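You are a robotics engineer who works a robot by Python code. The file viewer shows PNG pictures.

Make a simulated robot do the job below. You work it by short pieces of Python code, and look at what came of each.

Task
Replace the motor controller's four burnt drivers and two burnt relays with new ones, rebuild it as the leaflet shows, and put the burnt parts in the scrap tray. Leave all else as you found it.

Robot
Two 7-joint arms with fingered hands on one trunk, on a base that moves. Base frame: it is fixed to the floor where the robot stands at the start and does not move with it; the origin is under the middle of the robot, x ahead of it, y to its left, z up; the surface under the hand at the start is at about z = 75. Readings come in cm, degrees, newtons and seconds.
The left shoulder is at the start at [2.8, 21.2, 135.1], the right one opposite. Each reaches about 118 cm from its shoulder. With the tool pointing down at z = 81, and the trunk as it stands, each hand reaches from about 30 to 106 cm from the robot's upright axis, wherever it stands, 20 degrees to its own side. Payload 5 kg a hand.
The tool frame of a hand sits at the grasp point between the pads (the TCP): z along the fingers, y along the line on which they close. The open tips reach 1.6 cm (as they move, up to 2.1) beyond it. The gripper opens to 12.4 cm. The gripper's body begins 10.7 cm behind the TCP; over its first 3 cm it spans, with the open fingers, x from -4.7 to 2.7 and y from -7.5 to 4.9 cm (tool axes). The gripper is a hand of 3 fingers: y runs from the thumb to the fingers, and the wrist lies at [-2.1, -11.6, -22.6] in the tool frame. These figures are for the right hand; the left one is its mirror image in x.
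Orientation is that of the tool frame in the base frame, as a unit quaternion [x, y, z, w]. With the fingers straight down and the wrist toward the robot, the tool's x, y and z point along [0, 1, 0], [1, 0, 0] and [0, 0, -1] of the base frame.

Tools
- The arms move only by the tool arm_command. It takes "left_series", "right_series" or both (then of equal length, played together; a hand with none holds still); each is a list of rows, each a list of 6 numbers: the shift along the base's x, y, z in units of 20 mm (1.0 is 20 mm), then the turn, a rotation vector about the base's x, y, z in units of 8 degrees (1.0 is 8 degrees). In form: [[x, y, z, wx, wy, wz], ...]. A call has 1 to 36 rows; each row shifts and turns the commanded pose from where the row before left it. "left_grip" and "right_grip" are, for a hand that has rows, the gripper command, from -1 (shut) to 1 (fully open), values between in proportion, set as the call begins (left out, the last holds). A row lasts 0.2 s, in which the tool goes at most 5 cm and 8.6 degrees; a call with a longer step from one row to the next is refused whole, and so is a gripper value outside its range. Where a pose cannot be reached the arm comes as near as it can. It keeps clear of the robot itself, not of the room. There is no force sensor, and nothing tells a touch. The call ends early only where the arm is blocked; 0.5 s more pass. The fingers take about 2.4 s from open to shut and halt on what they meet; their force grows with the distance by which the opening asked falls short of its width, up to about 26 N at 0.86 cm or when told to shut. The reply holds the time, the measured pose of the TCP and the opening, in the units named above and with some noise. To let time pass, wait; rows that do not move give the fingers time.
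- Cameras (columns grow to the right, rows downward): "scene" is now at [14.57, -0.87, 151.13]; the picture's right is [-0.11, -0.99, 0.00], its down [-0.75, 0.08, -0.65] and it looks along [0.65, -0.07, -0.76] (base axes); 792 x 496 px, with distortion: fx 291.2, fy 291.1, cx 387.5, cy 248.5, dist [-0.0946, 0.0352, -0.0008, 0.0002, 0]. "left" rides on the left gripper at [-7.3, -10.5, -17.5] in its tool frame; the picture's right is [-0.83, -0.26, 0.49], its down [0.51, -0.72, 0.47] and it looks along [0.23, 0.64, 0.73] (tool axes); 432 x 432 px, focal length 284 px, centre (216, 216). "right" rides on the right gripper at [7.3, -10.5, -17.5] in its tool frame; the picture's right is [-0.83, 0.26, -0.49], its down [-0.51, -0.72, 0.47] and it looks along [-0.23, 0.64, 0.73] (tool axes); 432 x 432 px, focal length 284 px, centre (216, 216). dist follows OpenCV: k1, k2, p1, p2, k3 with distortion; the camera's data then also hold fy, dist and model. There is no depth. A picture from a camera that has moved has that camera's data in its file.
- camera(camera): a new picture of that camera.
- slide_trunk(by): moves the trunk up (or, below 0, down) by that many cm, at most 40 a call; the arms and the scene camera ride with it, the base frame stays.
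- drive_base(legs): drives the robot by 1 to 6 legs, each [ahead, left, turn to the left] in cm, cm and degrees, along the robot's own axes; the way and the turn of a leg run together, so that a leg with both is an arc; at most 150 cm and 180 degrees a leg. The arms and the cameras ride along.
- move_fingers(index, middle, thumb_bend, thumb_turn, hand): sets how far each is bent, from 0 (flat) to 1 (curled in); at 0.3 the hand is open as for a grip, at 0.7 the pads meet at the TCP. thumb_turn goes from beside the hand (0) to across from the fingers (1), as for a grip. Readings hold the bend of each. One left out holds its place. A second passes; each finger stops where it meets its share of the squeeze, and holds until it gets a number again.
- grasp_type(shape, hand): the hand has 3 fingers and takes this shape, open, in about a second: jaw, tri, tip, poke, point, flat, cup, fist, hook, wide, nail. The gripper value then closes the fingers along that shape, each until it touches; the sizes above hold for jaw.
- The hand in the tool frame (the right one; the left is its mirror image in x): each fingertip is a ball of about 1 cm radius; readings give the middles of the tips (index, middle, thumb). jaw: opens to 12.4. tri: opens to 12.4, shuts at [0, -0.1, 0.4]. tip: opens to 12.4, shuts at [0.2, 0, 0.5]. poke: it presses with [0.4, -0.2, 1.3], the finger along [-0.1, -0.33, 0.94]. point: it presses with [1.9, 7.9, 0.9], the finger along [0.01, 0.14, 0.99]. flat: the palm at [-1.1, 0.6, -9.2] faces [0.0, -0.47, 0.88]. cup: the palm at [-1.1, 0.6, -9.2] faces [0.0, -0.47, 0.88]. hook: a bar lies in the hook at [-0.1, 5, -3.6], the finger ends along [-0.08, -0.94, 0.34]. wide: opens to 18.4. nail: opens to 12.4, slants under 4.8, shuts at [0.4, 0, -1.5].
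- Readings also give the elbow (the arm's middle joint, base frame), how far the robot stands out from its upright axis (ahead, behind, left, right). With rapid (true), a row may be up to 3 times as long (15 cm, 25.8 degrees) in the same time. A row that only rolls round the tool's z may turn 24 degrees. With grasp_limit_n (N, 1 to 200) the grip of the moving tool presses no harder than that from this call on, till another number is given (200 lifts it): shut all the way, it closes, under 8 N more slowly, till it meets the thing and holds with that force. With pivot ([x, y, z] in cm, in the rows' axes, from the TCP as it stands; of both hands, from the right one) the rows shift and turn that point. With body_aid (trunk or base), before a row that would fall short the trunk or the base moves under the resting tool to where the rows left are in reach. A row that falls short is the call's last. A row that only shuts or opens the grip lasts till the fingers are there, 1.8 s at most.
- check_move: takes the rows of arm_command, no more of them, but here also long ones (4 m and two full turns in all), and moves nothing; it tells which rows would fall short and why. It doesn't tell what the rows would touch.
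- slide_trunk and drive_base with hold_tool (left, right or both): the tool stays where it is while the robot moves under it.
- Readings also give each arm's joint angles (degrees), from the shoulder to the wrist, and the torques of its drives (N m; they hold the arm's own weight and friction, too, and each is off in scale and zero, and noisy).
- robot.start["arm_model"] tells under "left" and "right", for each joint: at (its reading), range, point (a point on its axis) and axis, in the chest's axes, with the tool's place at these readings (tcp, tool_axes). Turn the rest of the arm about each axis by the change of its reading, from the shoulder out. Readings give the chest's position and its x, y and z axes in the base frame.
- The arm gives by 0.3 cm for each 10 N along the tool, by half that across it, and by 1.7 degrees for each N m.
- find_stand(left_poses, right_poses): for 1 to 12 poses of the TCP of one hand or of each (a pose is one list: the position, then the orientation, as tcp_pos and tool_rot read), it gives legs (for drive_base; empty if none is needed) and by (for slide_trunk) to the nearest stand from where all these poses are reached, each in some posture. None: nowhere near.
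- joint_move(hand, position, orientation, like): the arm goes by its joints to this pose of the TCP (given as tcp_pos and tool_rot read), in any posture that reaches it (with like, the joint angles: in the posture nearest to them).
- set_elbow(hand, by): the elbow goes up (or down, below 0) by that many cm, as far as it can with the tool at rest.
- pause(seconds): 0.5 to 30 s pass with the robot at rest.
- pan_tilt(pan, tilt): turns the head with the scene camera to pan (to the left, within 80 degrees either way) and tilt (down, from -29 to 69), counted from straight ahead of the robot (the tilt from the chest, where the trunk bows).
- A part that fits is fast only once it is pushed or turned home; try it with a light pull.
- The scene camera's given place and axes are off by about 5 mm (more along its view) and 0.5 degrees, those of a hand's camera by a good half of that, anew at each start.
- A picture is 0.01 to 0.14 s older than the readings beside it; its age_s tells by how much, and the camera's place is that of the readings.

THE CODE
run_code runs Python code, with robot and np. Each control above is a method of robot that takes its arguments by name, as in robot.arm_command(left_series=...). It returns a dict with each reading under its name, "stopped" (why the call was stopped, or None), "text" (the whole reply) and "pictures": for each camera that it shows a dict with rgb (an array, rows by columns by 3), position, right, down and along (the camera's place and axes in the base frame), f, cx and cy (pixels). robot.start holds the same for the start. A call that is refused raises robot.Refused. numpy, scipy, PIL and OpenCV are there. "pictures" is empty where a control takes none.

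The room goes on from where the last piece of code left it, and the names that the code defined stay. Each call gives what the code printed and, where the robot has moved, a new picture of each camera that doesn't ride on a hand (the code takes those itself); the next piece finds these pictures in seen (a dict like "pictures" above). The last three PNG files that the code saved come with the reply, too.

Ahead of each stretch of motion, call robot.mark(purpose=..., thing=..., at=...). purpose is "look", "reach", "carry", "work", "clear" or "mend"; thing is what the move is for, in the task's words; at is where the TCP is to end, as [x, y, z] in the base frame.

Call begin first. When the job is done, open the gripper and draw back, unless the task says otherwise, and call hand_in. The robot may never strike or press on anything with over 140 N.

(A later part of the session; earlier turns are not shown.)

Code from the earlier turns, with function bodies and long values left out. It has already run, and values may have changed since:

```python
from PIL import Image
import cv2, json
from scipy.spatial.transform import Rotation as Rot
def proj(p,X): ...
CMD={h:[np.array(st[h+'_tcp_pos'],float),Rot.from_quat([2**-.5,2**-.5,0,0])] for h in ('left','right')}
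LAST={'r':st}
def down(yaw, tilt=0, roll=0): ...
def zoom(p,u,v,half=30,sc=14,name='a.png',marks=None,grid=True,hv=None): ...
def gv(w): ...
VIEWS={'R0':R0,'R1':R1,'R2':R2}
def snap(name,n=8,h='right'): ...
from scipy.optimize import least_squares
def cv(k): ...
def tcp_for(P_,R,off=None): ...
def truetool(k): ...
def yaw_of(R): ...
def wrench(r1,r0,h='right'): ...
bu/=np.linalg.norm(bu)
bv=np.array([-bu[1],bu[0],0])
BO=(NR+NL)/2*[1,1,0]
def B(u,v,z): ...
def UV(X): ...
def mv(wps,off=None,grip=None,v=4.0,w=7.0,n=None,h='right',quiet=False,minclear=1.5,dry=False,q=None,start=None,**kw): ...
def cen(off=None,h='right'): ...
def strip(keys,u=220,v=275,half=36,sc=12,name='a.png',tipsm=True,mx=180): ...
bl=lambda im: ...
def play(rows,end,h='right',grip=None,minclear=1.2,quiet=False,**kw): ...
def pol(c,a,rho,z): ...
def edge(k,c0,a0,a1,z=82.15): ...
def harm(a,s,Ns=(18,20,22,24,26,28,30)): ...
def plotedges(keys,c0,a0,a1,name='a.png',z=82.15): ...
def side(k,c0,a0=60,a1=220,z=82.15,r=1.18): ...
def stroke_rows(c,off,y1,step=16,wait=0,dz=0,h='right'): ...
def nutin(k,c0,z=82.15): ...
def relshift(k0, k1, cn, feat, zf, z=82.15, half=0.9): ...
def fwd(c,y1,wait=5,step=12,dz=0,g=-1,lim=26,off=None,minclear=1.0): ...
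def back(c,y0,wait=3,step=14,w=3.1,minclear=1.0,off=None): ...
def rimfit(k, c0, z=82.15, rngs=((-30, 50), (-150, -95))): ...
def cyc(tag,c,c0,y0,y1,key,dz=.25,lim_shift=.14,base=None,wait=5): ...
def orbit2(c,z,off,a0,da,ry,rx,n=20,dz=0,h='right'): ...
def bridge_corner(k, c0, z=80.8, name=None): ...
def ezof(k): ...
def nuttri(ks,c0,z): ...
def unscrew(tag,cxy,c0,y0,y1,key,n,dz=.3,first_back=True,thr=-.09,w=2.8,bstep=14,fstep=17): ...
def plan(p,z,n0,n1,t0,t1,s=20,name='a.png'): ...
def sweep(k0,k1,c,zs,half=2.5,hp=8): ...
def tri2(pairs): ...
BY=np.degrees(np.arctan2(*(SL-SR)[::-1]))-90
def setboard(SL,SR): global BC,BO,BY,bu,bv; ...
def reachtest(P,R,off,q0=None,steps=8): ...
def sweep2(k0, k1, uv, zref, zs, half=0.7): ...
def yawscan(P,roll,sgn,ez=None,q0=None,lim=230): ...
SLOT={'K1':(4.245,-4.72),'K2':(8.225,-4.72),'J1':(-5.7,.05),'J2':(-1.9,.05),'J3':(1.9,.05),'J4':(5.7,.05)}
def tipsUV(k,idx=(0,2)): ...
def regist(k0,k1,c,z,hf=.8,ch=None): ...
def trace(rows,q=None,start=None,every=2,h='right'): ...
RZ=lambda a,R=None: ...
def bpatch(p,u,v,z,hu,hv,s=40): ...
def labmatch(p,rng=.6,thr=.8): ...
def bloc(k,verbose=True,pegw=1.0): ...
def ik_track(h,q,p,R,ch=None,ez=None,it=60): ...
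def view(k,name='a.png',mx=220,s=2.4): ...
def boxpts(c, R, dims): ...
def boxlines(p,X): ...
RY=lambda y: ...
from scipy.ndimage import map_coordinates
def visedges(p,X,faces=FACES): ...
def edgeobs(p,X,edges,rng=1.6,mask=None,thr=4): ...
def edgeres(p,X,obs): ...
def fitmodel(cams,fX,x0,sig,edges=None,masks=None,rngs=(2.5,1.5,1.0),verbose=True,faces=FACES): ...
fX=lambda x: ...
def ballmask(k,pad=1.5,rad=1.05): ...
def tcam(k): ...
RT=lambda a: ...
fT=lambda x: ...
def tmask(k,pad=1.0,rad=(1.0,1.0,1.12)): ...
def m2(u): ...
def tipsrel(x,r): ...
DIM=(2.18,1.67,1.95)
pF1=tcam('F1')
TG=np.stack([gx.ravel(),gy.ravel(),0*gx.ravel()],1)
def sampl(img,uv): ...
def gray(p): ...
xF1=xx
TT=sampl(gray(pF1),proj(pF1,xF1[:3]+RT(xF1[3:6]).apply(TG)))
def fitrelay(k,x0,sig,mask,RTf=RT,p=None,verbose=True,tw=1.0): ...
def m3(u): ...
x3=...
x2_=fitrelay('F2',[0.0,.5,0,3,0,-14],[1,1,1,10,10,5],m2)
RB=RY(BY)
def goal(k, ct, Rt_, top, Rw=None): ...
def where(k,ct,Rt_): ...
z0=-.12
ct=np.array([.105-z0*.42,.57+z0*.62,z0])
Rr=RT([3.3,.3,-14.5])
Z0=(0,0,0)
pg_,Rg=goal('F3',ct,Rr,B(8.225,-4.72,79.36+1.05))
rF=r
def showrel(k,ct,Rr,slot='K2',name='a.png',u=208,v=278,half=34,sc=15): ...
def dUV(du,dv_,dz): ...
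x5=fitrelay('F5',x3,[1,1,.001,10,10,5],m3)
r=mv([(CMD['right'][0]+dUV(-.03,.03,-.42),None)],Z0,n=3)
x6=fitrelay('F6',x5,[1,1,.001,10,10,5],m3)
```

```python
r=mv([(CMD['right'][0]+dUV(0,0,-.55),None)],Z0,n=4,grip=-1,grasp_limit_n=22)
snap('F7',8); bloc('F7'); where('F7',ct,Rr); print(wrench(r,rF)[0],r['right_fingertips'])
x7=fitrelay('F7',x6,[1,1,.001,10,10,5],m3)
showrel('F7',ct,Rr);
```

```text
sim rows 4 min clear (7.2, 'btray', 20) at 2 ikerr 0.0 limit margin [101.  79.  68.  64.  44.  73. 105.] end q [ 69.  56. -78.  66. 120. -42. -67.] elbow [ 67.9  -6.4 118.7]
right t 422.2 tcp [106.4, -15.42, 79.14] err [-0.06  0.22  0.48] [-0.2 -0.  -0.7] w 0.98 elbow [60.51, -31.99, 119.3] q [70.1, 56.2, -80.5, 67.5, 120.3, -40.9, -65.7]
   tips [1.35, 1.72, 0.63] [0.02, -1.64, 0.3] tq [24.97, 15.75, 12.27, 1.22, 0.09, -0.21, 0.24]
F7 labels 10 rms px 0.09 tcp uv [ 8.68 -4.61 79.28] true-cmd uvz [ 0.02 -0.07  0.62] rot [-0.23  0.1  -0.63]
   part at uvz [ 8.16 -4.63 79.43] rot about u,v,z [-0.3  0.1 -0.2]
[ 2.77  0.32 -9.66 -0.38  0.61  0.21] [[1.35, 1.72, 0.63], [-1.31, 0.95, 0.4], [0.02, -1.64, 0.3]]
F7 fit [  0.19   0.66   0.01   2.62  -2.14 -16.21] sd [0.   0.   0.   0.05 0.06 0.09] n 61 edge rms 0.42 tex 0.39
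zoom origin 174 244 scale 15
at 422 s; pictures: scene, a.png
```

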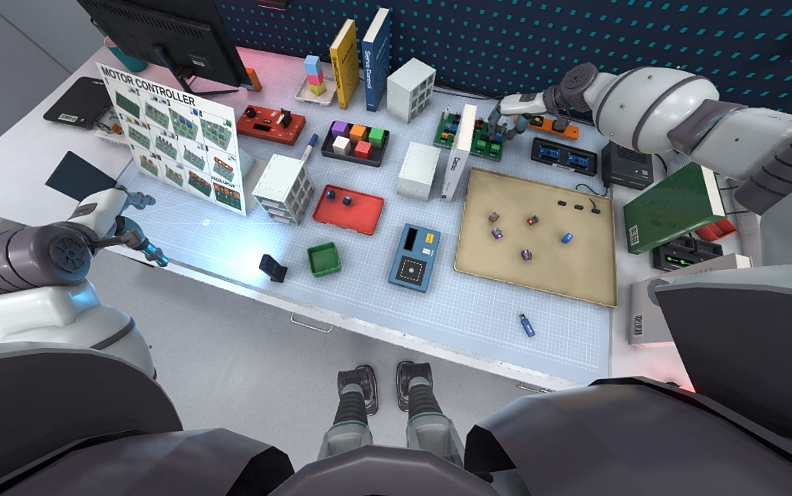

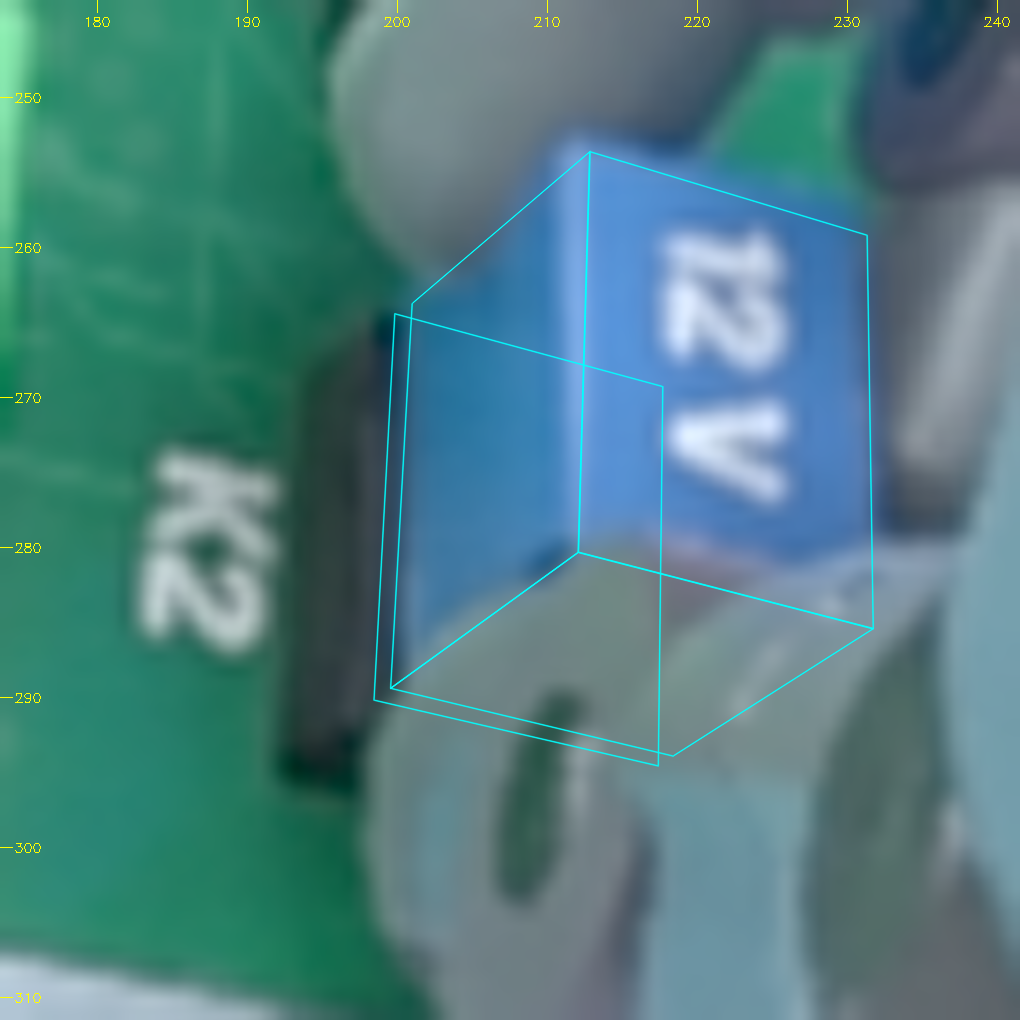

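```python
def seatfit(k,slot,z0,mask,tilt=6,verbose=True):
    # relay in the board frame: x = offset of its bottom centre (u,v), height of its top, tilts
    p=cv(k); g=gray(p)
    def pose(x):
        R=RB*Rot.from_rotvec(np.radians(x[3:6])); return B(SLOT[slot][0]+x[0],SLOT[slot][1]+x[1],x[2]-DIM[2])+R.apply([0,0,DIM[2]]),R
    x0=np.array([0,0,z0,0,0,0.]); x=x0.copy(); sig=np.array([.01,.01,1,tilt,tilt,3]); fX=lambda x:boxpts(*pose(x),DIM)
    for rng in (2.2,1.4,1.0):
        O=edgeobs(p,fX(x),visedges(p,fX(x)),rng,mask)
        c_,R=pose(x); ok=np.array([not mask(u) for u in proj(p,c_+R.apply(TG))])
        def res(x):
            c_,R=pose(x); v_=sampl(g,proj(p,c_+R.apply(TG[ok]))); A=np.stack([TT[ok],np.ones(ok.sum()),TG[ok,0],TG[ok,1]],1); co=np.linalg.lstsq(A,v_,rcond=None)[0]
            return np.concatenate([edgeres(p,fX(x),O)/.3,(v_-A@co)/v_.std()*1.5,(x-x0)/sig])
        s=least_squares(res,x,loss='soft_l1',x_scale=[.05,.05,.05,1,1,1]); x=s.x
    if verbose: print(k,'seat du,dv,top,tilts',x.round(2),'n',len(O),'edge rms',(.3*np.sqrt((s.fun[:len(O)]**2).mean())).round(2))
    return x,fX(x)
for k,z in (('F5',80.0),('F6',79.8),('F7',79.65)): xs,X=seatfit(k,'K2',z,m3)
p=cv('F7'); pg=dict(p); pg['rgb']=(255*np.clip(p['rgbf']/150,0,1)**.6).astype(np.uint8)
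zoom(pg,208,278,34,15,'a.png',marks=boxlines(p,X));
```

```text
F5 seat du,dv,top,tilts [-0.02 -0.02 80.    0.15 -0.01 -0.15] n 63 edge rms 0.42
F6 seat du,dv,top,tilts [-0.02 -0.03 79.79  0.27 -0.01  1.57] n 62 edge rms 0.58
F7 seat du,dv,top,tilts [-0.03 -0.01 79.65  2.28 -0.    2.12] n 64 edge rms 0.38
zoom origin 174 244 scale 15
at 422 s; pictures: a.png
```

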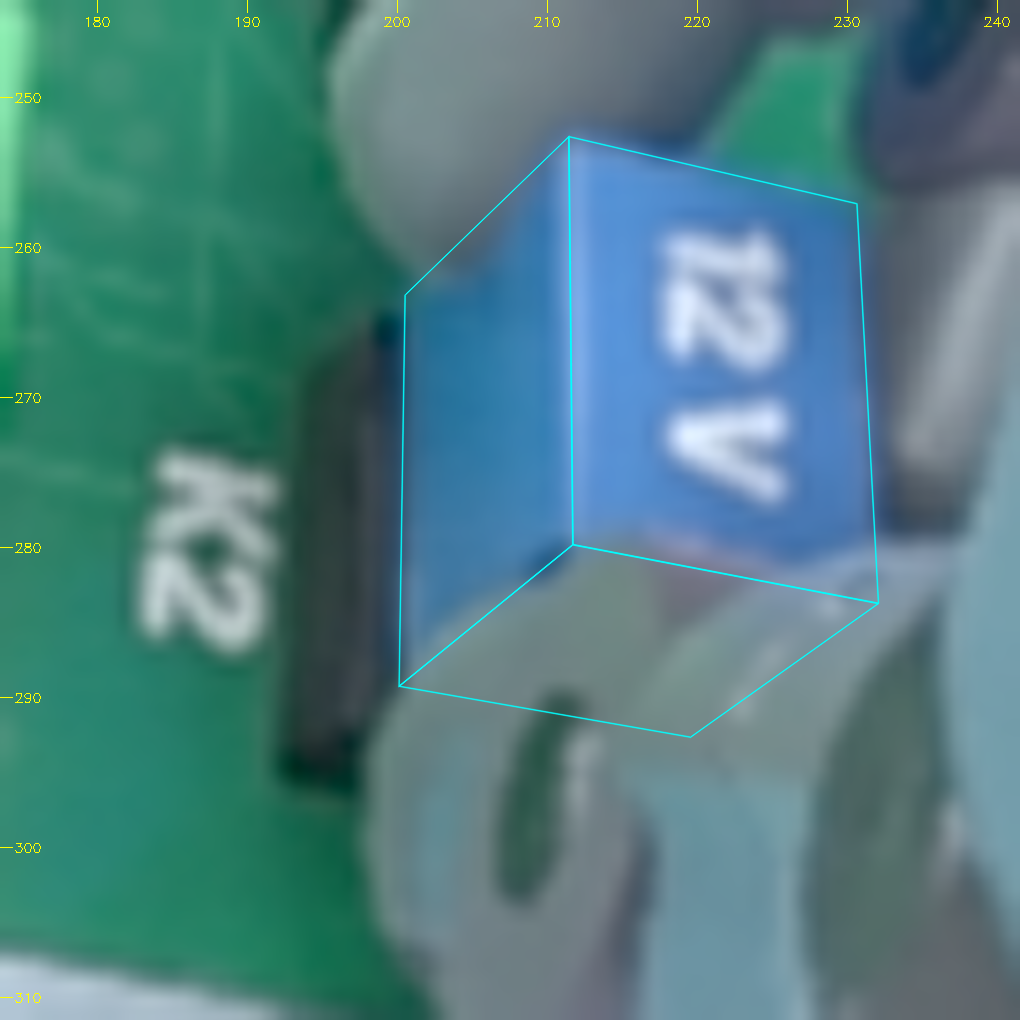

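```python
from scipy.ndimage import spline_filter
def gray(p): return spline_filter((p['rgbf'][...,0]*.6+p['rgbf'][...,1]*.4).astype(np.float64),3)
def sampl(img,uv): return map_coordinates(img,[uv[:,1],uv[:,0]],order=3,mode='nearest',prefilter=False)
TT=sampl(gray(pF1),proj(pF1,xF1[:3]+RT(xF1[3:6]).apply(TG)))
for k,xi,m in (('F2',x2_,m2),('F3',x3,m3),('F4',x3,m3),('F5',x5,m3),('F6',x6,m3),('F7',x7,m3)): fitrelay(k,xi,[1,1,1,10,10,5],m,tw=.5)
for k,z in (('F5',79.9),('F6',79.7),('F7',79.5)): xs,X=seatfit(k,'K2',z,m3)
zoom(pg,208,278,34,15,'a.png',marks=boxlines(p,X));
```

```text
F2 fit [  0.16   0.25  -0.37   3.6   -2.72 -12.67] sd [0.03 0.04 0.07 0.43 0.31 0.32] n 88 edge rms 0.3 tex 0.2
F3 fit [ -0.21   1.07   0.79   0.73   4.68 -15.51] sd [0.05 0.08 0.13 1.11 0.51 0.6 ] n 61 edge rms 0.27 tex 0.32
F4 fit [  0.43   0.1   -0.75   7.04  -2.28 -11.86] sd [0.06 0.1  0.15 0.98 0.49 0.48] n 64 edge rms 0.3 tex 0.29
F5 fit [  0.52  -0.03  -0.96   5.52  -2.66 -14.05] sd [0.05 0.07 0.12 0.94 0.4  0.48] n 66 edge rms 0.27 tex 0.24
F6 fit [  0.57  -0.09  -1.08   6.09  -4.14 -14.73] sd [0.04 0.07 0.11 0.9  0.39 0.48] n 62 edge rms 0.18 tex 0.26
F7 fit [  0.46   0.21  -0.7    3.67  -4.04 -17.23] sd [0.04 0.07 0.11 0.94 0.41 0.48] n 63 edge rms 0.16 tex 0.25
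F5 seat du,dv,top,tilts [-0.   -0.02 80.05  1.35  0.24 -0.43] n 66 edge rms 0.37
F6 seat du,dv,top,tilts [ 0.   -0.01 79.85  2.47  0.3   0.44] n 64 edge rms 0.39
F7 seat du,dv,top,tilts [-0.   -0.01 79.72  3.55  0.19  2.26] n 63 edge rms 0.23
zoom origin 174 244 scale 15
at 422 s; pictures: a.png
```

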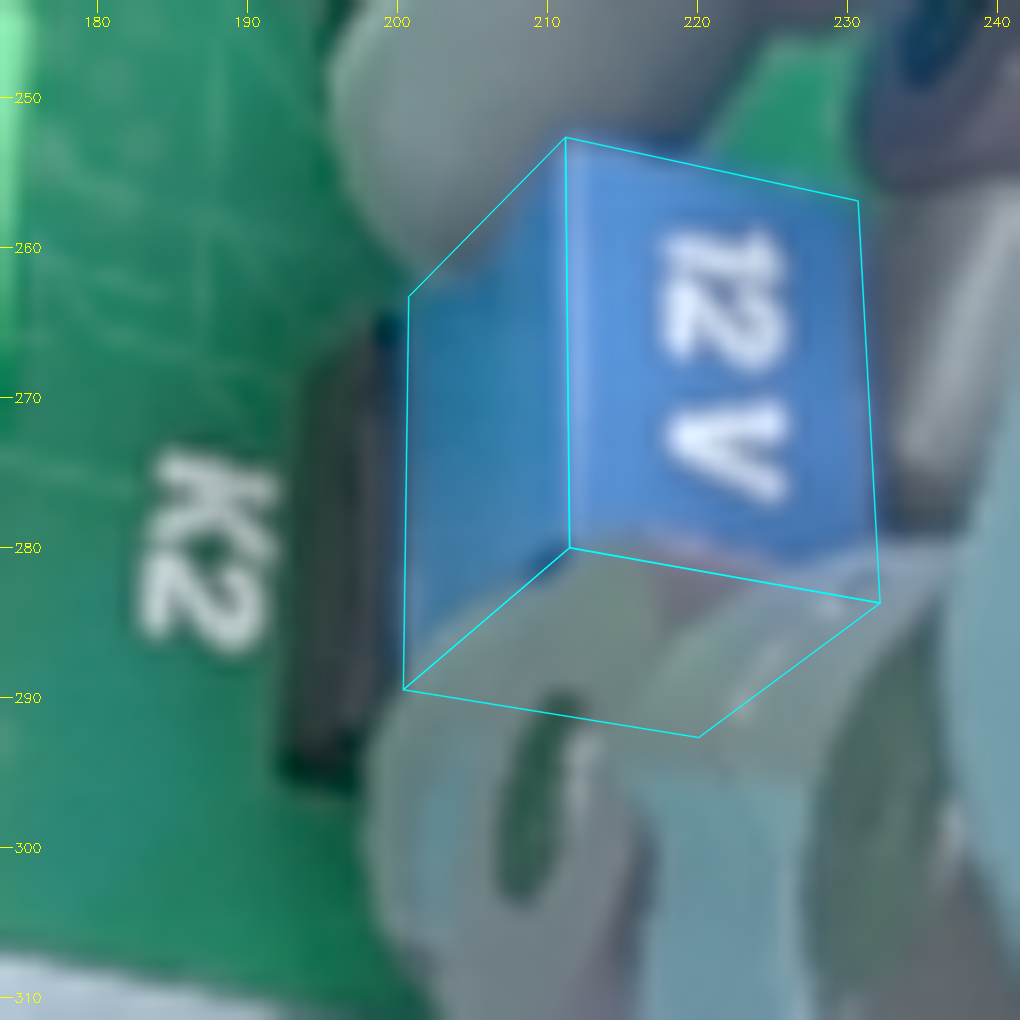

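```python
robot.mark(purpose='work',thing='press the new relay home in K2',at=B(8.225,-4.72,80.2).round(1).tolist())
r=mv([(CMD['right'][0]+[0,0,.55],None)],Z0,n=3,grip=gv(3.8),grasp_limit_n=26)
Rp=down(BY+76)
r=mv([(CMD['right'][0]+[0,0,1.6],None),(tcp_for(B(8.225,-4.72,81.3),Rp,(.4,0,1.4)),Rp)],Z0,v=1.5)
snap('F8',6); bloc('F8')
r=robot.grasp_type(shape='poke',hand='right'); LAST['r']=r; print(r['right_fingertips'],r['right_bend'])
snap('F9',6); bloc('F9'); print(tipsUV('F9',(0,1,2)))
strip(['F8','F9'],205,285,50,7)
```

```text
sim rows 3 min clear (7.3, 'btray', 20) at 0 ikerr 0.01 limit margin [100.  79.  67.  65.  43.  73. 105.] end q [ 70.  56. -80.  67. 121. -42. -67.] elbow [ 68.   -6.6 119.4]
right t 423.3 tcp [106.47, -15.52, 79.25] err [0.01 0.12 0.04] [-0.2  0.2 -0.6] w 2.6 elbow [60.68, -32.21, 119.68] q [70.2, 56.4, -80.5, 67.9, 120.0, -40.9, -65.4]
   tips [1.25, 2.55, 0.53] [-0.01, -2.51, 0.28] tq [30.18, 17.41, 17.5, 1.28, 1.18, -0.14, 0.39]
sim rows 3 min clear (8.2, 'btray', 20) at 0 ikerr 0.01 limit margin [ 95.  80.  63.  66.  44.  72. 106.] end q [ 75.  57. -84.  71. 115. -43. -59.] elbow [ 68.8  -6.9 121.9]
right t 424.4 tcp [106.8, -15.23, 82.61] err [ 0.03  0.18 -0.09] [-0.4 -0.  -0.3] w 3.79 elbow [61.14, -32.67, 121.74] q [74.8, 57.4, -83.0, 71.2, 113.3, -43.3, -57.4]
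   tips [1.37, 2.96, 0.52] [-0.02, -3.01, 0.32] tq [31.01, 15.11, 19.14, 1.97, 1.25, 0.0, 0.34]
F8 labels 11 rms px 0.09 tcp uv [ 8.33 -4.32 82.78] true-cmd uvz [0.01 0.01 0.08] rot [-0.4   0.11 -0.15]
[[0.34, 0.92, 0.61], [-1.27, -0.47, -5.55], [1.38, 0.16, -4.45]] [0.66, 0.92, 1.0, 0.93]
F9 labels 11 rms px 0.08 tcp uv [ 8.4  -4.32 82.76] true-cmd uvz [0.08 0.02 0.06] rot [-0.32  0.06 -0.13]
[array([ 7.43, -4.42, 82.14]), array([ 9.14, -3.21, 88.31]), array([ 7.89, -5.62, 87.2 ])]
zoom origin 155 235 scale 7
zoom origin 155 235 scale 7
at 426 s; pictures: scene, a.png
```

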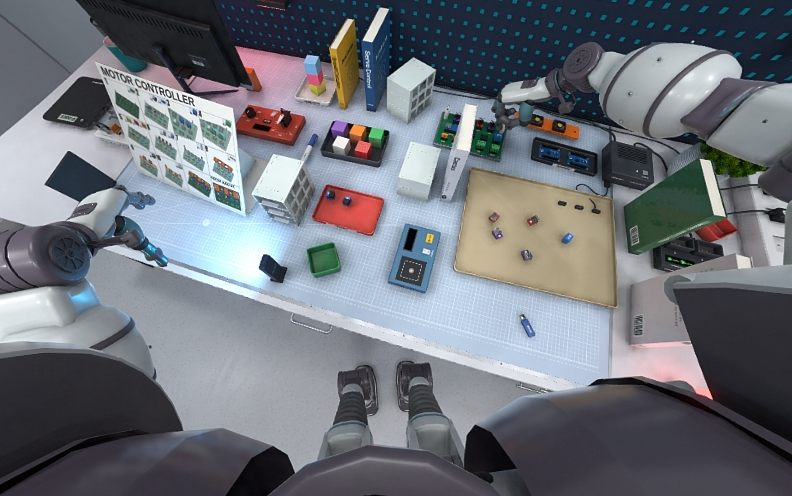

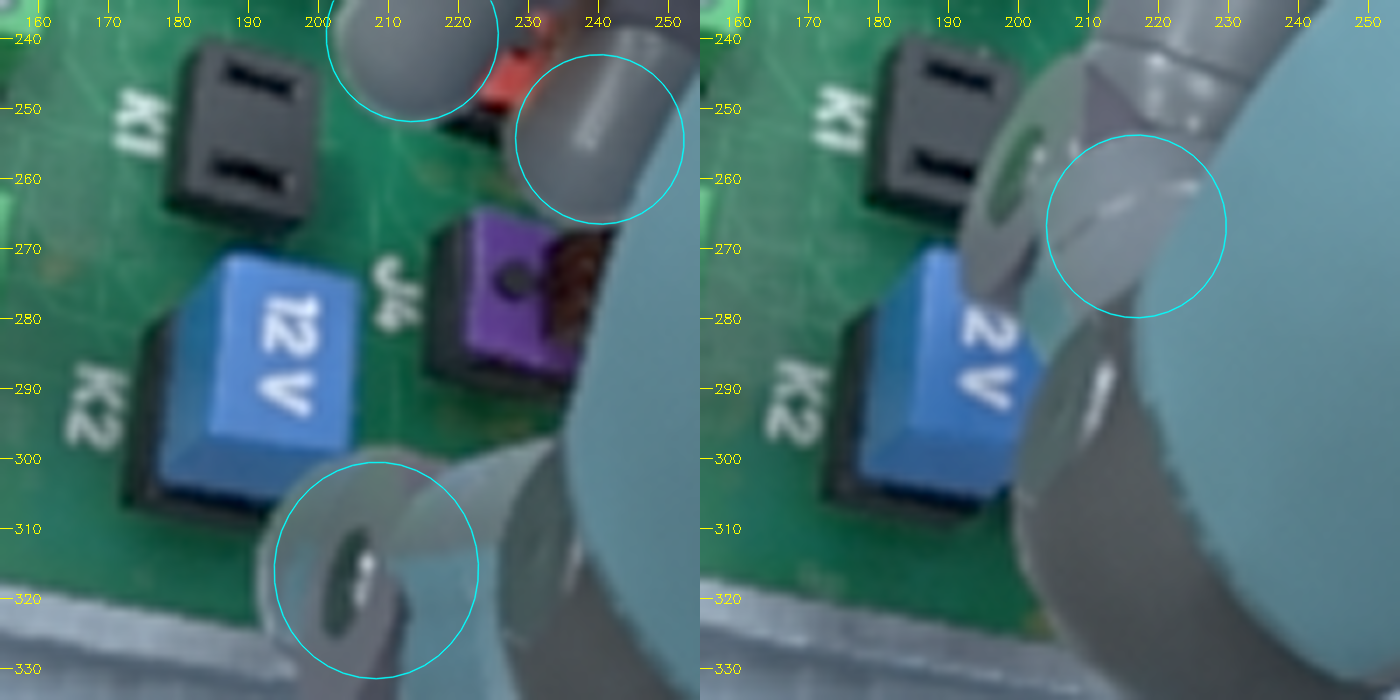

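```python
rr=robot.camera(camera='right'); print({k:v for k,v in rr.items() if 'right' in k and ('tip' in k or 'bend' in k)})
xs,X=seatfit('F8','K2',79.6,tmask('F8') if False else (lambda u: np.linalg.norm(u-[208,316])<19))
xs,X=seatfit('F8','K2',79.6,(lambda u: np.linalg.norm(u-[208,316])<19),tilt=.1)
p=cv('F8'); pg=dict(p); pg['rgb']=(255*np.clip(p['rgbf']/150,0,1)**.6).astype(np.uint8)
zoom(pg,190,288,28,18,'a.png',marks=boxlines(p,X)+[proj(p,boxpts(B(8.225,-4.72,77.45),RB,(2.18,1.67,1))[[0,1,2,3,0]])]);
```

```text
{}
F8 seat du,dv,top,tilts [-0.   -0.01 79.53  5.35 -1.29  0.37] n 119 edge rms 0.2
F8 seat du,dv,top,tilts [-0.01 -0.02 79.53  4.91 -0.86  0.6 ] n 119 edge rms 0.21
zoom origin 162 260 scale 18
at 426 s; pictures: a.png
```

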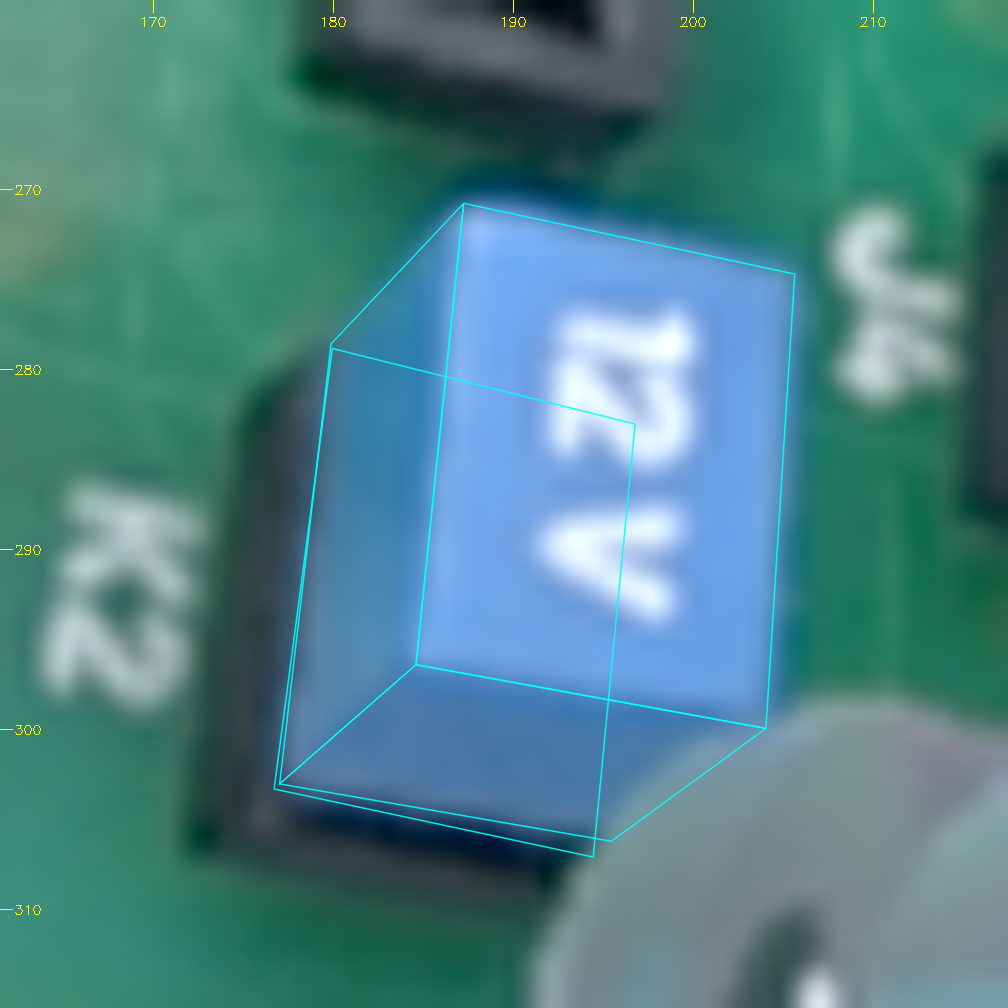

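```python
OFFK=np.array([.34,.92,.61])
def err(k): pt,Rt=truetool(k); return pt-VIEWS[k]['cmd'][0]
rF=LAST['r']
P_=B(8.225,-4.62,0)-err('F9')*[1,1,0]
r=mv([(P_+[0,0,81.0],None),(P_+[0,0,79.5],None)],OFFK,v=[1.0,.35])
snap('G0',6); bloc('G0'); print(tipsUV('G0',(0,)),wrench(r,rF)[0],r['right_bend'])
strip(['F9','G0'],205,275,45,8)
```

```text
sim rows 7 min clear (8.1, 'btray', 20) at 5 ikerr 0.01 limit margin [ 96.  80.  65.  67.  48.  71. 111.] end q [ 72.  57. -82.  69. 116. -43. -61.] elbow [ 68.5  -6.6 120.4]
right t 427.6 tcp [106.31, -15.68, 80.96] err [0.03 0.39 0.85] [-0.  -0.1 -0.3] w 0.0 elbow [61.13, -32.21, 120.63] q [73.5, 56.8, -83.3, 69.4, 115.6, -42.3, -60.4]
   tips [0.54, 0.0, 0.41] [0.91, -0.51, -5.02] tq [23.0, 14.77, 11.16, -0.34, -0.3, -0.36, -0.02]
G0 labels 12 rms px 0.08 tcp uv [ 8.92 -4.58 80.93] true-cmd uvz [-0.2  -0.05  0.82] rot [-0.11 -0.04 -0.18]
[array([ 8.79, -5.1 , 80.52])] [ -0.44  -1.02 -11.63  -0.3   -0.2   -0.07] [0.71, 0.93, 1.0, 1.0]
zoom origin 160 230 scale 8
zoom origin 160 230 scale 8
at 428 s; pictures: scene, a.png
```

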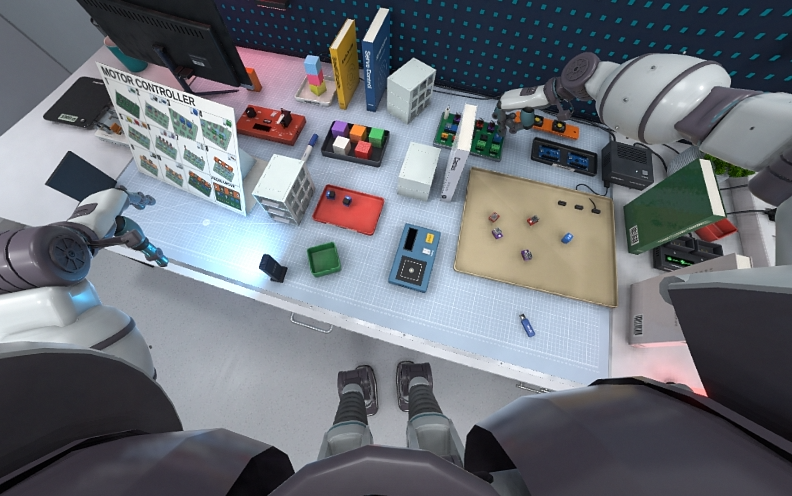

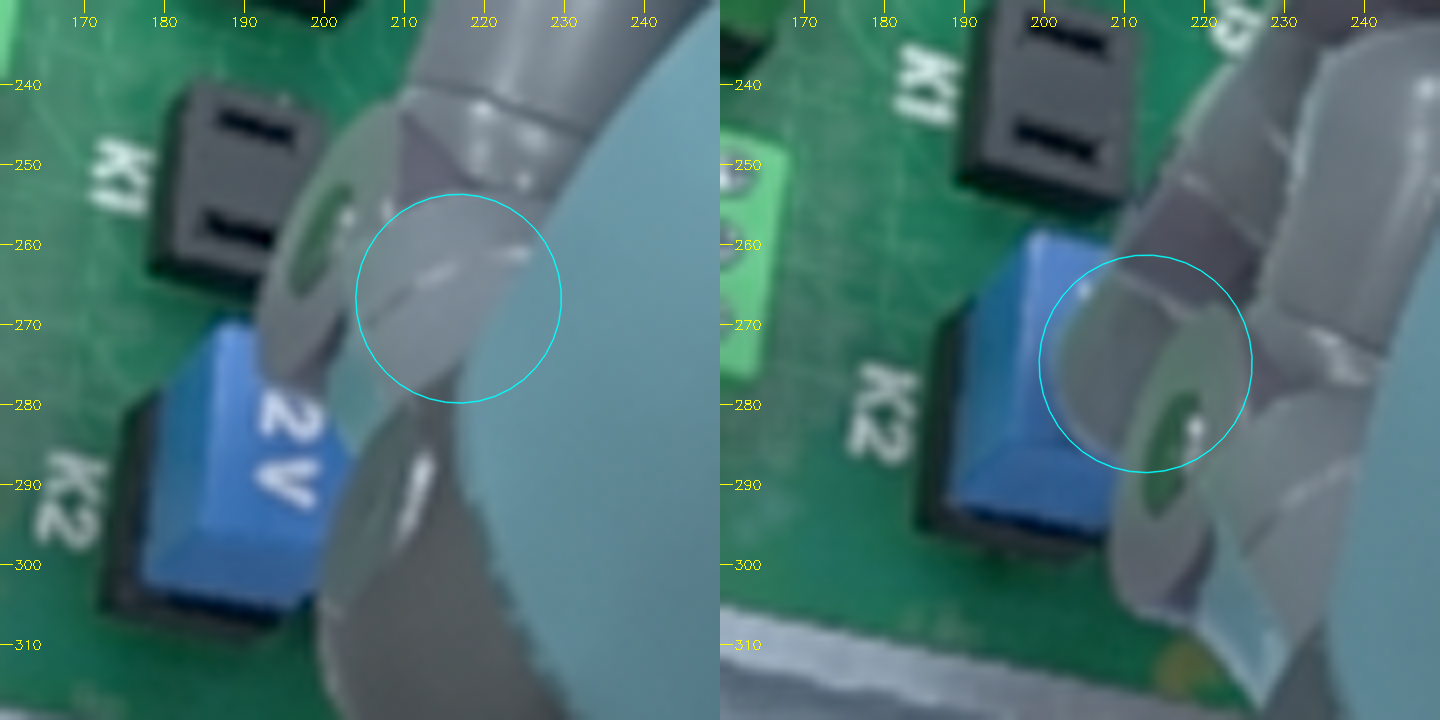

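```python
OFFK=np.array([.52,.05,.42])
mk=lambda u: np.linalg.norm(u-[213,275])<13.5 or u[0]>207
def seatedge(k,slot,z0,mask,tilt=6):
    p=cv(k)
    def pose(x):
        R=RB*Rot.from_rotvec(np.radians(x[3:6])); return B(SLOT[slot][0]+x[0],SLOT[slot][1]+x[1],x[2]-DIM[2])+R.apply([0,0,DIM[2]]),R
    fX=lambda x:boxpts(*pose(x),DIM); x=fitmodel([p],fX,[0,0,z0,0,0,0],[.01,.01,1,tilt,tilt,3],masks=[mask]); return x,fX(x)
xs,X=seatedge('G0','K2',79.5,mk)
robot.mark(purpose='work',thing='press the new relay home in K2',at=B(8.225,-4.45,80.6).round(1).tolist())
c=cen(OFFK); P_=B(8.225,-4.45,0)-err('F9')*[1,1,0]
r=mv([(c*[1,1,0]+[0,0,80.6],None),(P_+[0,0,80.6],None),(P_+[0,0,79.5],None)],OFFK,v=[.6,.6,.35])
snap('G1',6); bloc('G1'); print(tipsUV('G1',(0,)),wrench(r,rF)[0],r['right_bend'])
strip(['G0','G1'],205,280,36,10)
```

```text
fit [-0.01 -0.   79.23  3.96 -2.49 -0.54] sd [0.01 0.01 0.03 0.61 0.67 0.44] n [58] rms px 0.21
sim rows 8 min clear (8.4, 'btray', 20) at 0 ikerr 0.0 limit margin [ 96.  78.  64.  65.  48.  72. 110.] end q [ 73.  55. -83.  67. 116. -43. -62.] elbow [ 69.   -5.7 120.4]
right t 429.6 tcp [107.42, -15.27, 80.8] err [0.32 0.28 0.88] [-0.  -0.5 -0.5] w 0.0 elbow [61.76, -31.73, 120.58] q [73.4, 55.6, -82.5, 68.0, 115.1, -42.6, -60.3]
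   tips [0.54, 0.0, 0.41] [0.91, -0.43, -5.04] tq [16.88, 15.15, 5.68, 0.95, -0.49, -2.3, 0.19]
G1 labels 12 rms px 0.12 tcp uv [ 8.05 -3.79 80.9 ] true-cmd uvz [-0.26  0.19  0.98] rot [-0.09 -0.33 -0.34]
[array([ 7.92, -4.31, 80.49])] [ -9.46   0.76 -14.59  -0.77  -0.53  -0.43] [0.71, 0.93, 1.0, 1.0]
zoom origin 169 244 scale 10
zoom origin 169 244 scale 10
at 430 s; pictures: scene, a.png
```

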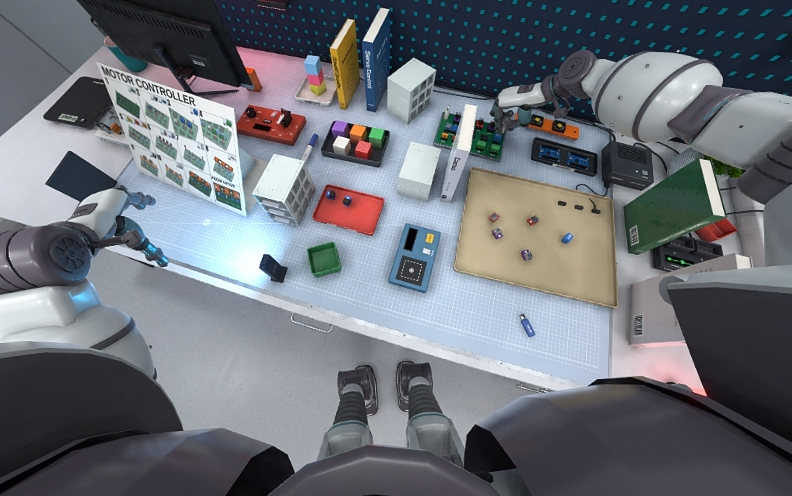

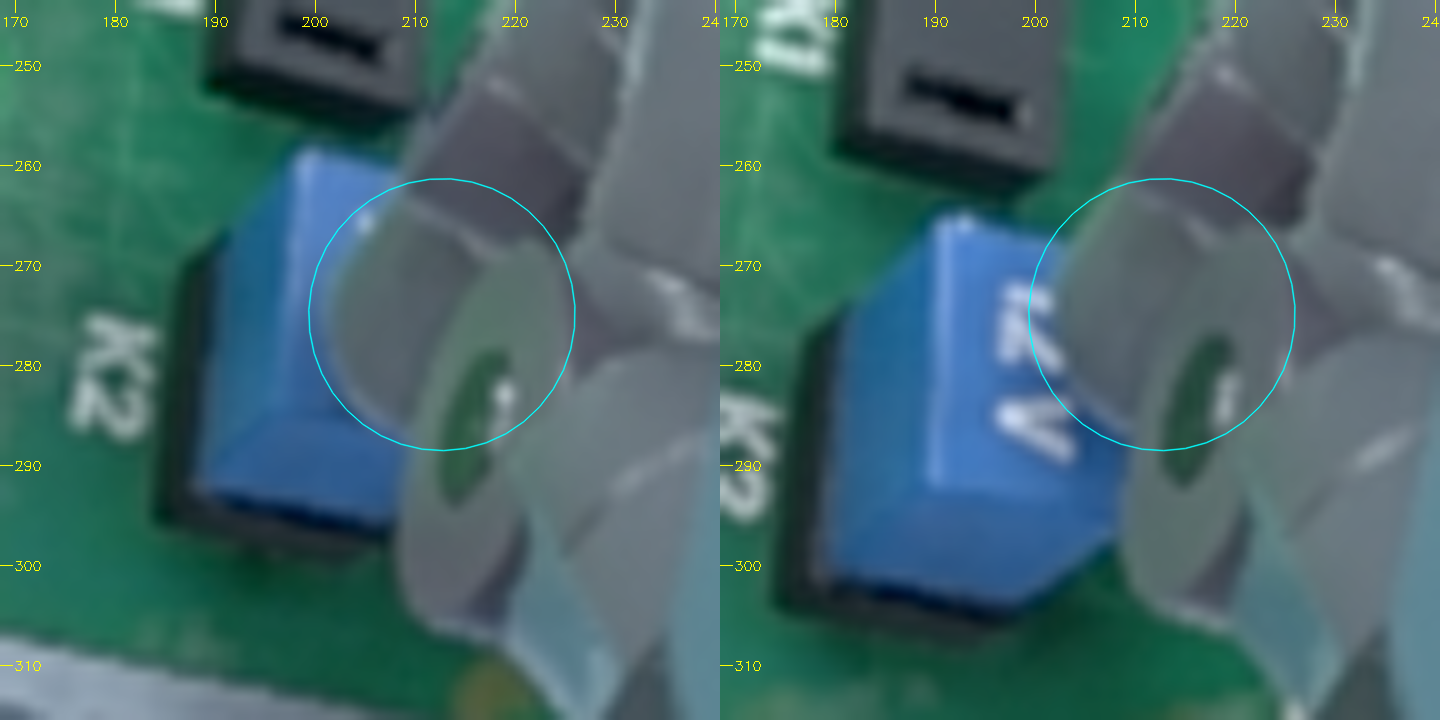

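```python
mk=lambda u: np.linalg.norm(u-[213,275])<13.0 or u[0]>208
xs,X=seatedge('G1','K2',79.45,mk); seatfit('G1','K2',79.45,mk)
xe,XE=seatedge('E2','K2',79.36,tmask('E2'))
def bright(k,mx=150,g=.6): p=cv(k); pg=dict(p); pg['rgb']=(255*np.clip(p['rgbf']/mx,0,1)**g).astype(np.uint8); return pg
S=boxpts(B(8.225,-4.72,79.36),RB,DIM)
a=zoom(bright('G1'),194,286,24,15,None,marks=boxlines(cv('G1'),S)); b=zoom(bright('E2',110),212,281,24,15,None,marks=boxlines(cv('E2'),S))
Image.fromarray(np.hstack([a,b])).save('a.png')
print([ (k,np.round(UV(VIEWS[k]['cmd'][0]),1),round(yaw_of(VIEWS[k]['cmd'][1]))) for k in VIEWS if k[0] in 'DBE' and 'cmd' in VIEWS[k]])
```

```text
fit [ 0.01 -0.03 79.28  0.67 -4.75  0.3 ] sd [0.01 0.02 0.04 0.25 0.3  0.4 ] n [107] rms px 0.29
G1 seat du,dv,top,tilts [ 0.01 -0.04 79.3   0.15 -4.28 -0.05] n 107 edge rms 0.31
fit [ 0.05 -0.   79.32  0.07 -1.86 -0.18] sd [0.02 0.01 0.03 0.37 0.43 0.31] n [103] rms px 0.25
zoom origin 170 262 scale 15
zoom origin 188 257 scale 15
[('B0', array([ 0.1, -0. , 83.7]), -23), ('B1', array([ 0.1, -0. , 80.9]), -23), ('B2', array([ 0.1, -0. , 80.9]), -23), ('B3', array([ 0.1, -0. , 81.6]), -23), ('B4', array([23.9,  7.9, 78.1]), -23), ('B5', array([23.9,  7.9, 77. ]), -23), ('B6', array([23.9,  7.9, 77. ]), -23), ('B7', array([23.9,  7.9, 80.4]), -23), ('D0', array([ 9. , -4.5, 85.9]), -23), ('D1', array([ 4.4, -4.7, 82. ]), -23), ('D2', array([ 4.4, -4.6, 78.9]), -23), ('D3', array([ 4.4, -4.6, 78.9]), -23), ('D4', array([ 4.4, -4.6, 79.5]), -23), ('D5', array([ 4.5, -4.7, 79.5]), -33), ('D6', array([ 4.5, -4.7, 82.1]), -33), ('D7', array([-34. , -41.3,  80.9]), -13), ('D8', array([-34.2, -39.5,  77.9]), -13), ('D9', array([-34.2, -39.5,  77.9]), -13), ('E0', array([ 8.3, -4.7, 82.6]), 67), ('E1', array([ 8. , -4.5, 79.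 ]), 67), ('E2', array([ 8. , -4.5, 79. ]), 67), ('E3', array([ 8. , -4.5, 79. ]), 67), ('E4', array([ 8. , -4.5, 79.5]), 67), ('E5', array([ 8. , -4.5, 79.7]), 67), ('E6', array([ 8. , -4.5, 80.3]), 67), ('E7', array([-29.1, -39.9,  80.7]), -18), ('E8', array([-29.1, -39.9,  77.9]), -18)]
at 430 s; pictures: a.png
```

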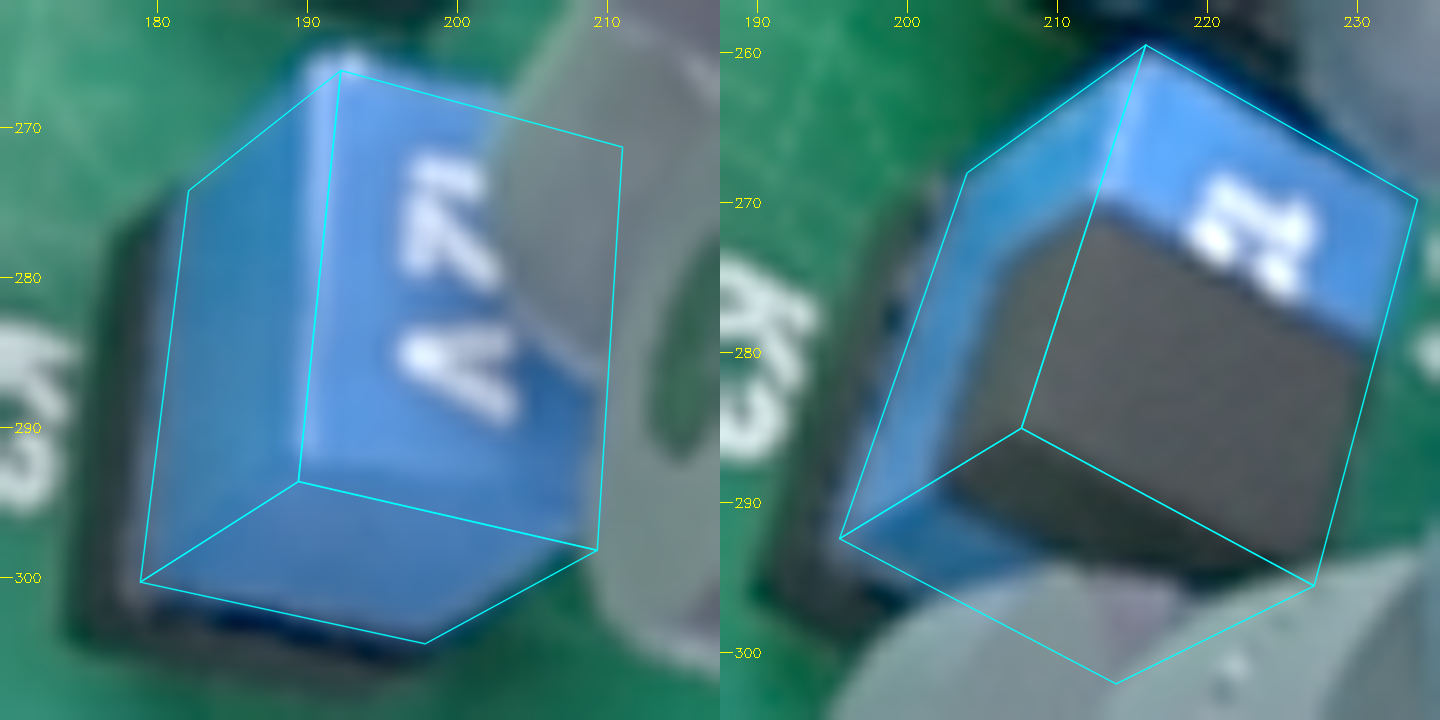

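```python
robot.mark(purpose='clear',thing='new relay K2',at=B(7.5,-2.5,84).round(1).tolist())
c=cen(OFFK)
r=mv([(c*[1,1,0]+[0,0,81.2],None),(B(7.6,-3.2,83.6),down(BY+62))],OFFK,v=[.8,1.5])
snap('G2',8); bloc('G2')
p=cv('G2'); uv=proj(p,B(8.225,-4.72,78.6)[None]).ravel()
mk=lambda u: u[0]>206
xs,X=seatedge('G2','K2',79.36,mk); seatfit('G2','K2',79.36,mk)
zoom(bright('G2'),uv[0],uv[1],30,16,'a.png',marks=boxlines(p,S));
```

```text
sim rows 6 min clear (8.7, 'btray', 20) at 0 ikerr 0.01 limit margin [ 92.  79.  59.  65.  48.  71. 111.] end q [ 78.  59. -88.  75. 105. -35. -37.] elbow [ 68.8  -7.7 123.5]
right t 431.2 tcp [108.36, -15.49, 84.02] err [-0.02  0.13  0.  ] [-0.1  0.  -0.4] w 0.0 elbow [60.58, -33.33, 123.76] q [78.9, 58.9, -88.6, 75.2, 104.5, -34.9, -35.6]
   tips [0.42, 0.12, 0.42] [0.91, -0.43, -5.04] tq [30.67, 13.79, 19.54, 1.22, 0.95, 0.52, 0.31]
G2 labels 13 rms px 0.1 tcp uv [ 7.91 -2.82 84.15] true-cmd uvz [ 0.02 -0.06  0.13] rot [-0.13  0.21 -0.31]
fit [ 0.01 -0.04 79.32 -0.89 -4.28  1.02] sd [0.01 0.02 0.05 0.28 0.23 0.32] n [125] rms px 0.24
G2 seat du,dv,top,tilts [-0.   -0.02 79.24 -1.88 -3.72  1.16] n 129 edge rms 0.34
zoom origin 140 270 scale 16
at 431 s; pictures: scene, a.png
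```

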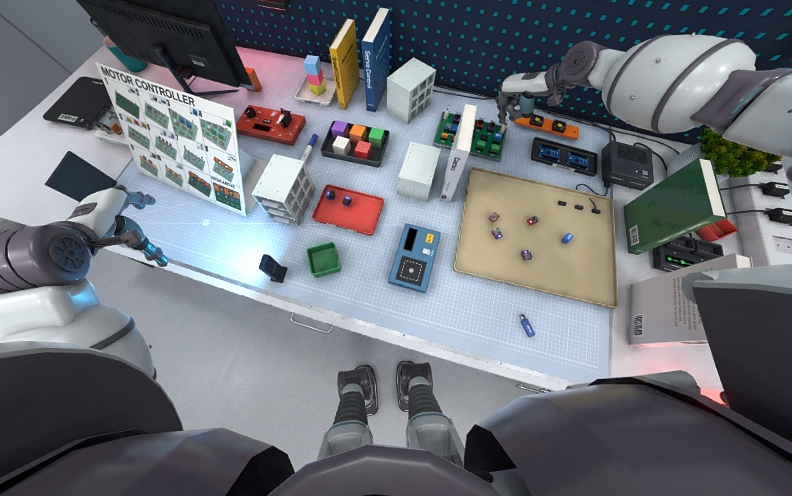

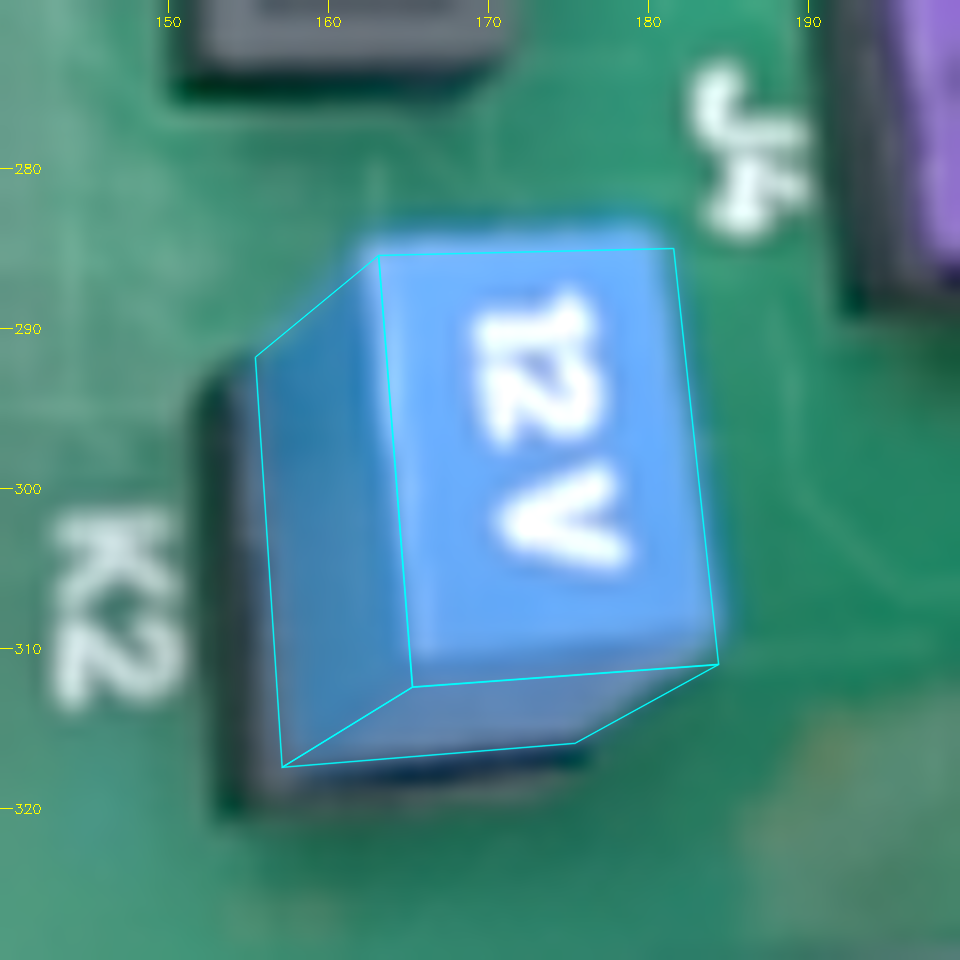

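```python
for k in ['E0','E1','D0','D1','D6']: bloc(k,False)
def orth2(k,z,u0,u1,v0,v1,s=100,mx=150,g=.7,box=None):
    p=cv(k); us=np.arange(u0,u1,1/s); vs=np.arange(v1,v0,-1/s); U,V=np.meshgrid(us,vs)
    X=BO+U[...,None]*bu+V[...,None]*bv+np.array([0,0,z]); uv=proj(p,X.reshape(-1,3)).reshape(U.shape+(2,)).astype(np.float32)
    im=cv2.remap(p['rgbf'],uv[...,0],uv[...,1],cv2.INTER_CUBIC); im=np.ascontiguousarray((255*np.clip(im/mx,0,1)**g).astype(np.uint8))
    for b in (box or []): cv2.rectangle(im,(int(round((b[0]-u0)*s)),int(round((v1-b[3])*s))),(int(round((b[1]-u0)*s)),int(round((v1-b[2])*s))),(255,255,0),1)
    cv2.putText(im,k,(4,16),0,.55,(255,255,0),1); return im
bx=[(8.225-1.1,8.225+1.1,-5.57,-3.87)]
ks=['D6','E0','E2','G2']
Image.fromarray(np.vstack([np.hstack([orth2(k,z,6.3,10.3,-6.9,-3,90,box=bx) for k in ks]) for z in (79.36,77.45)])).save('a.png')
```

```text
at 431 s; pictures: a.png
```

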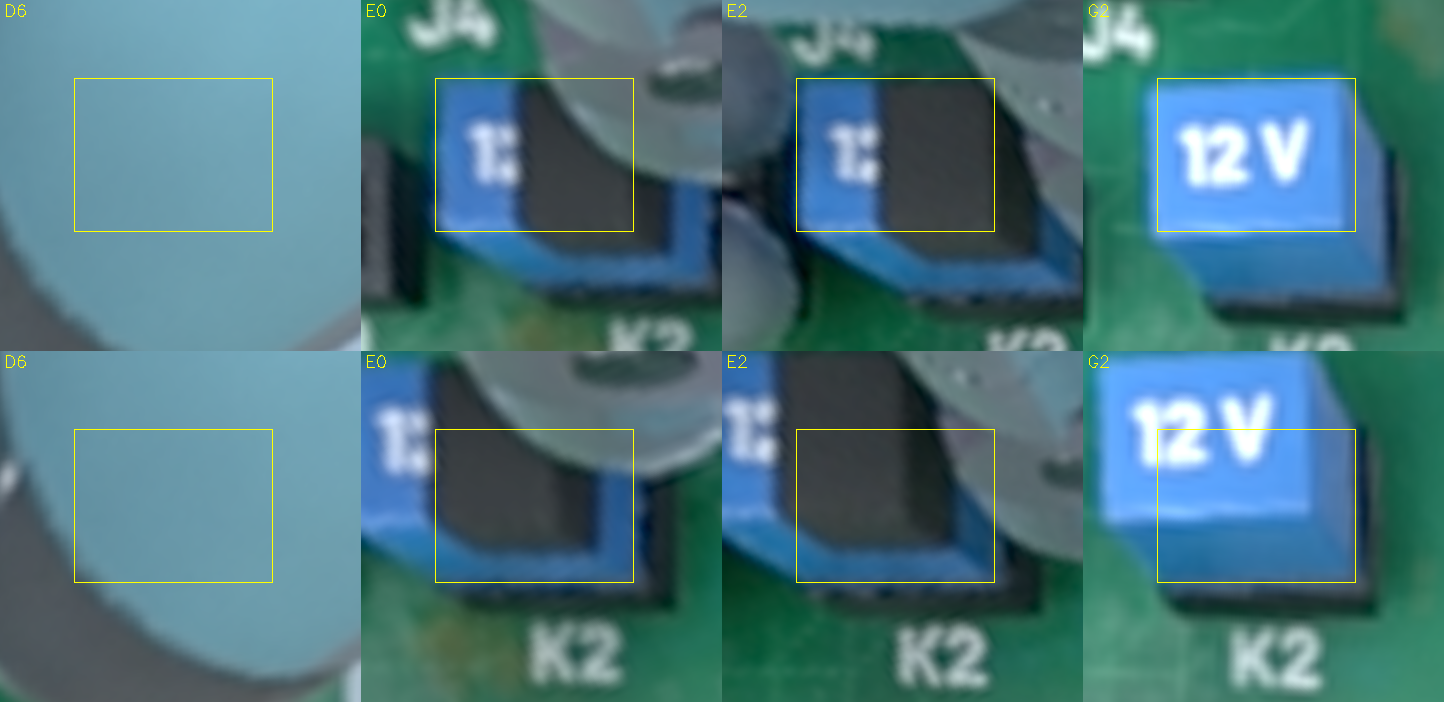

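```python
view('G2','a.png',200)
ks=['D0','D1','D6','B3','G2']
for k in ks: bloc(k,False)
bx=[(5.7-1.06,5.7+1.06,-1.39,1.48),(5.7-.725,5.7+.725,-.2,1.43),(1.9-1.06,1.9+1.06,-1.39,1.48),(1.9-.725,1.9+.725,-.2,1.43)]
Image.fromarray(np.vstack([np.hstack([orth2(k,z,0,8,-2.5,3,60,box=bx) for k in ['D0','D6','G2']]) for z in (78.63,77.6)])).save('b.png')
```

```text
at 431 s; pictures: a.png, b.png
```

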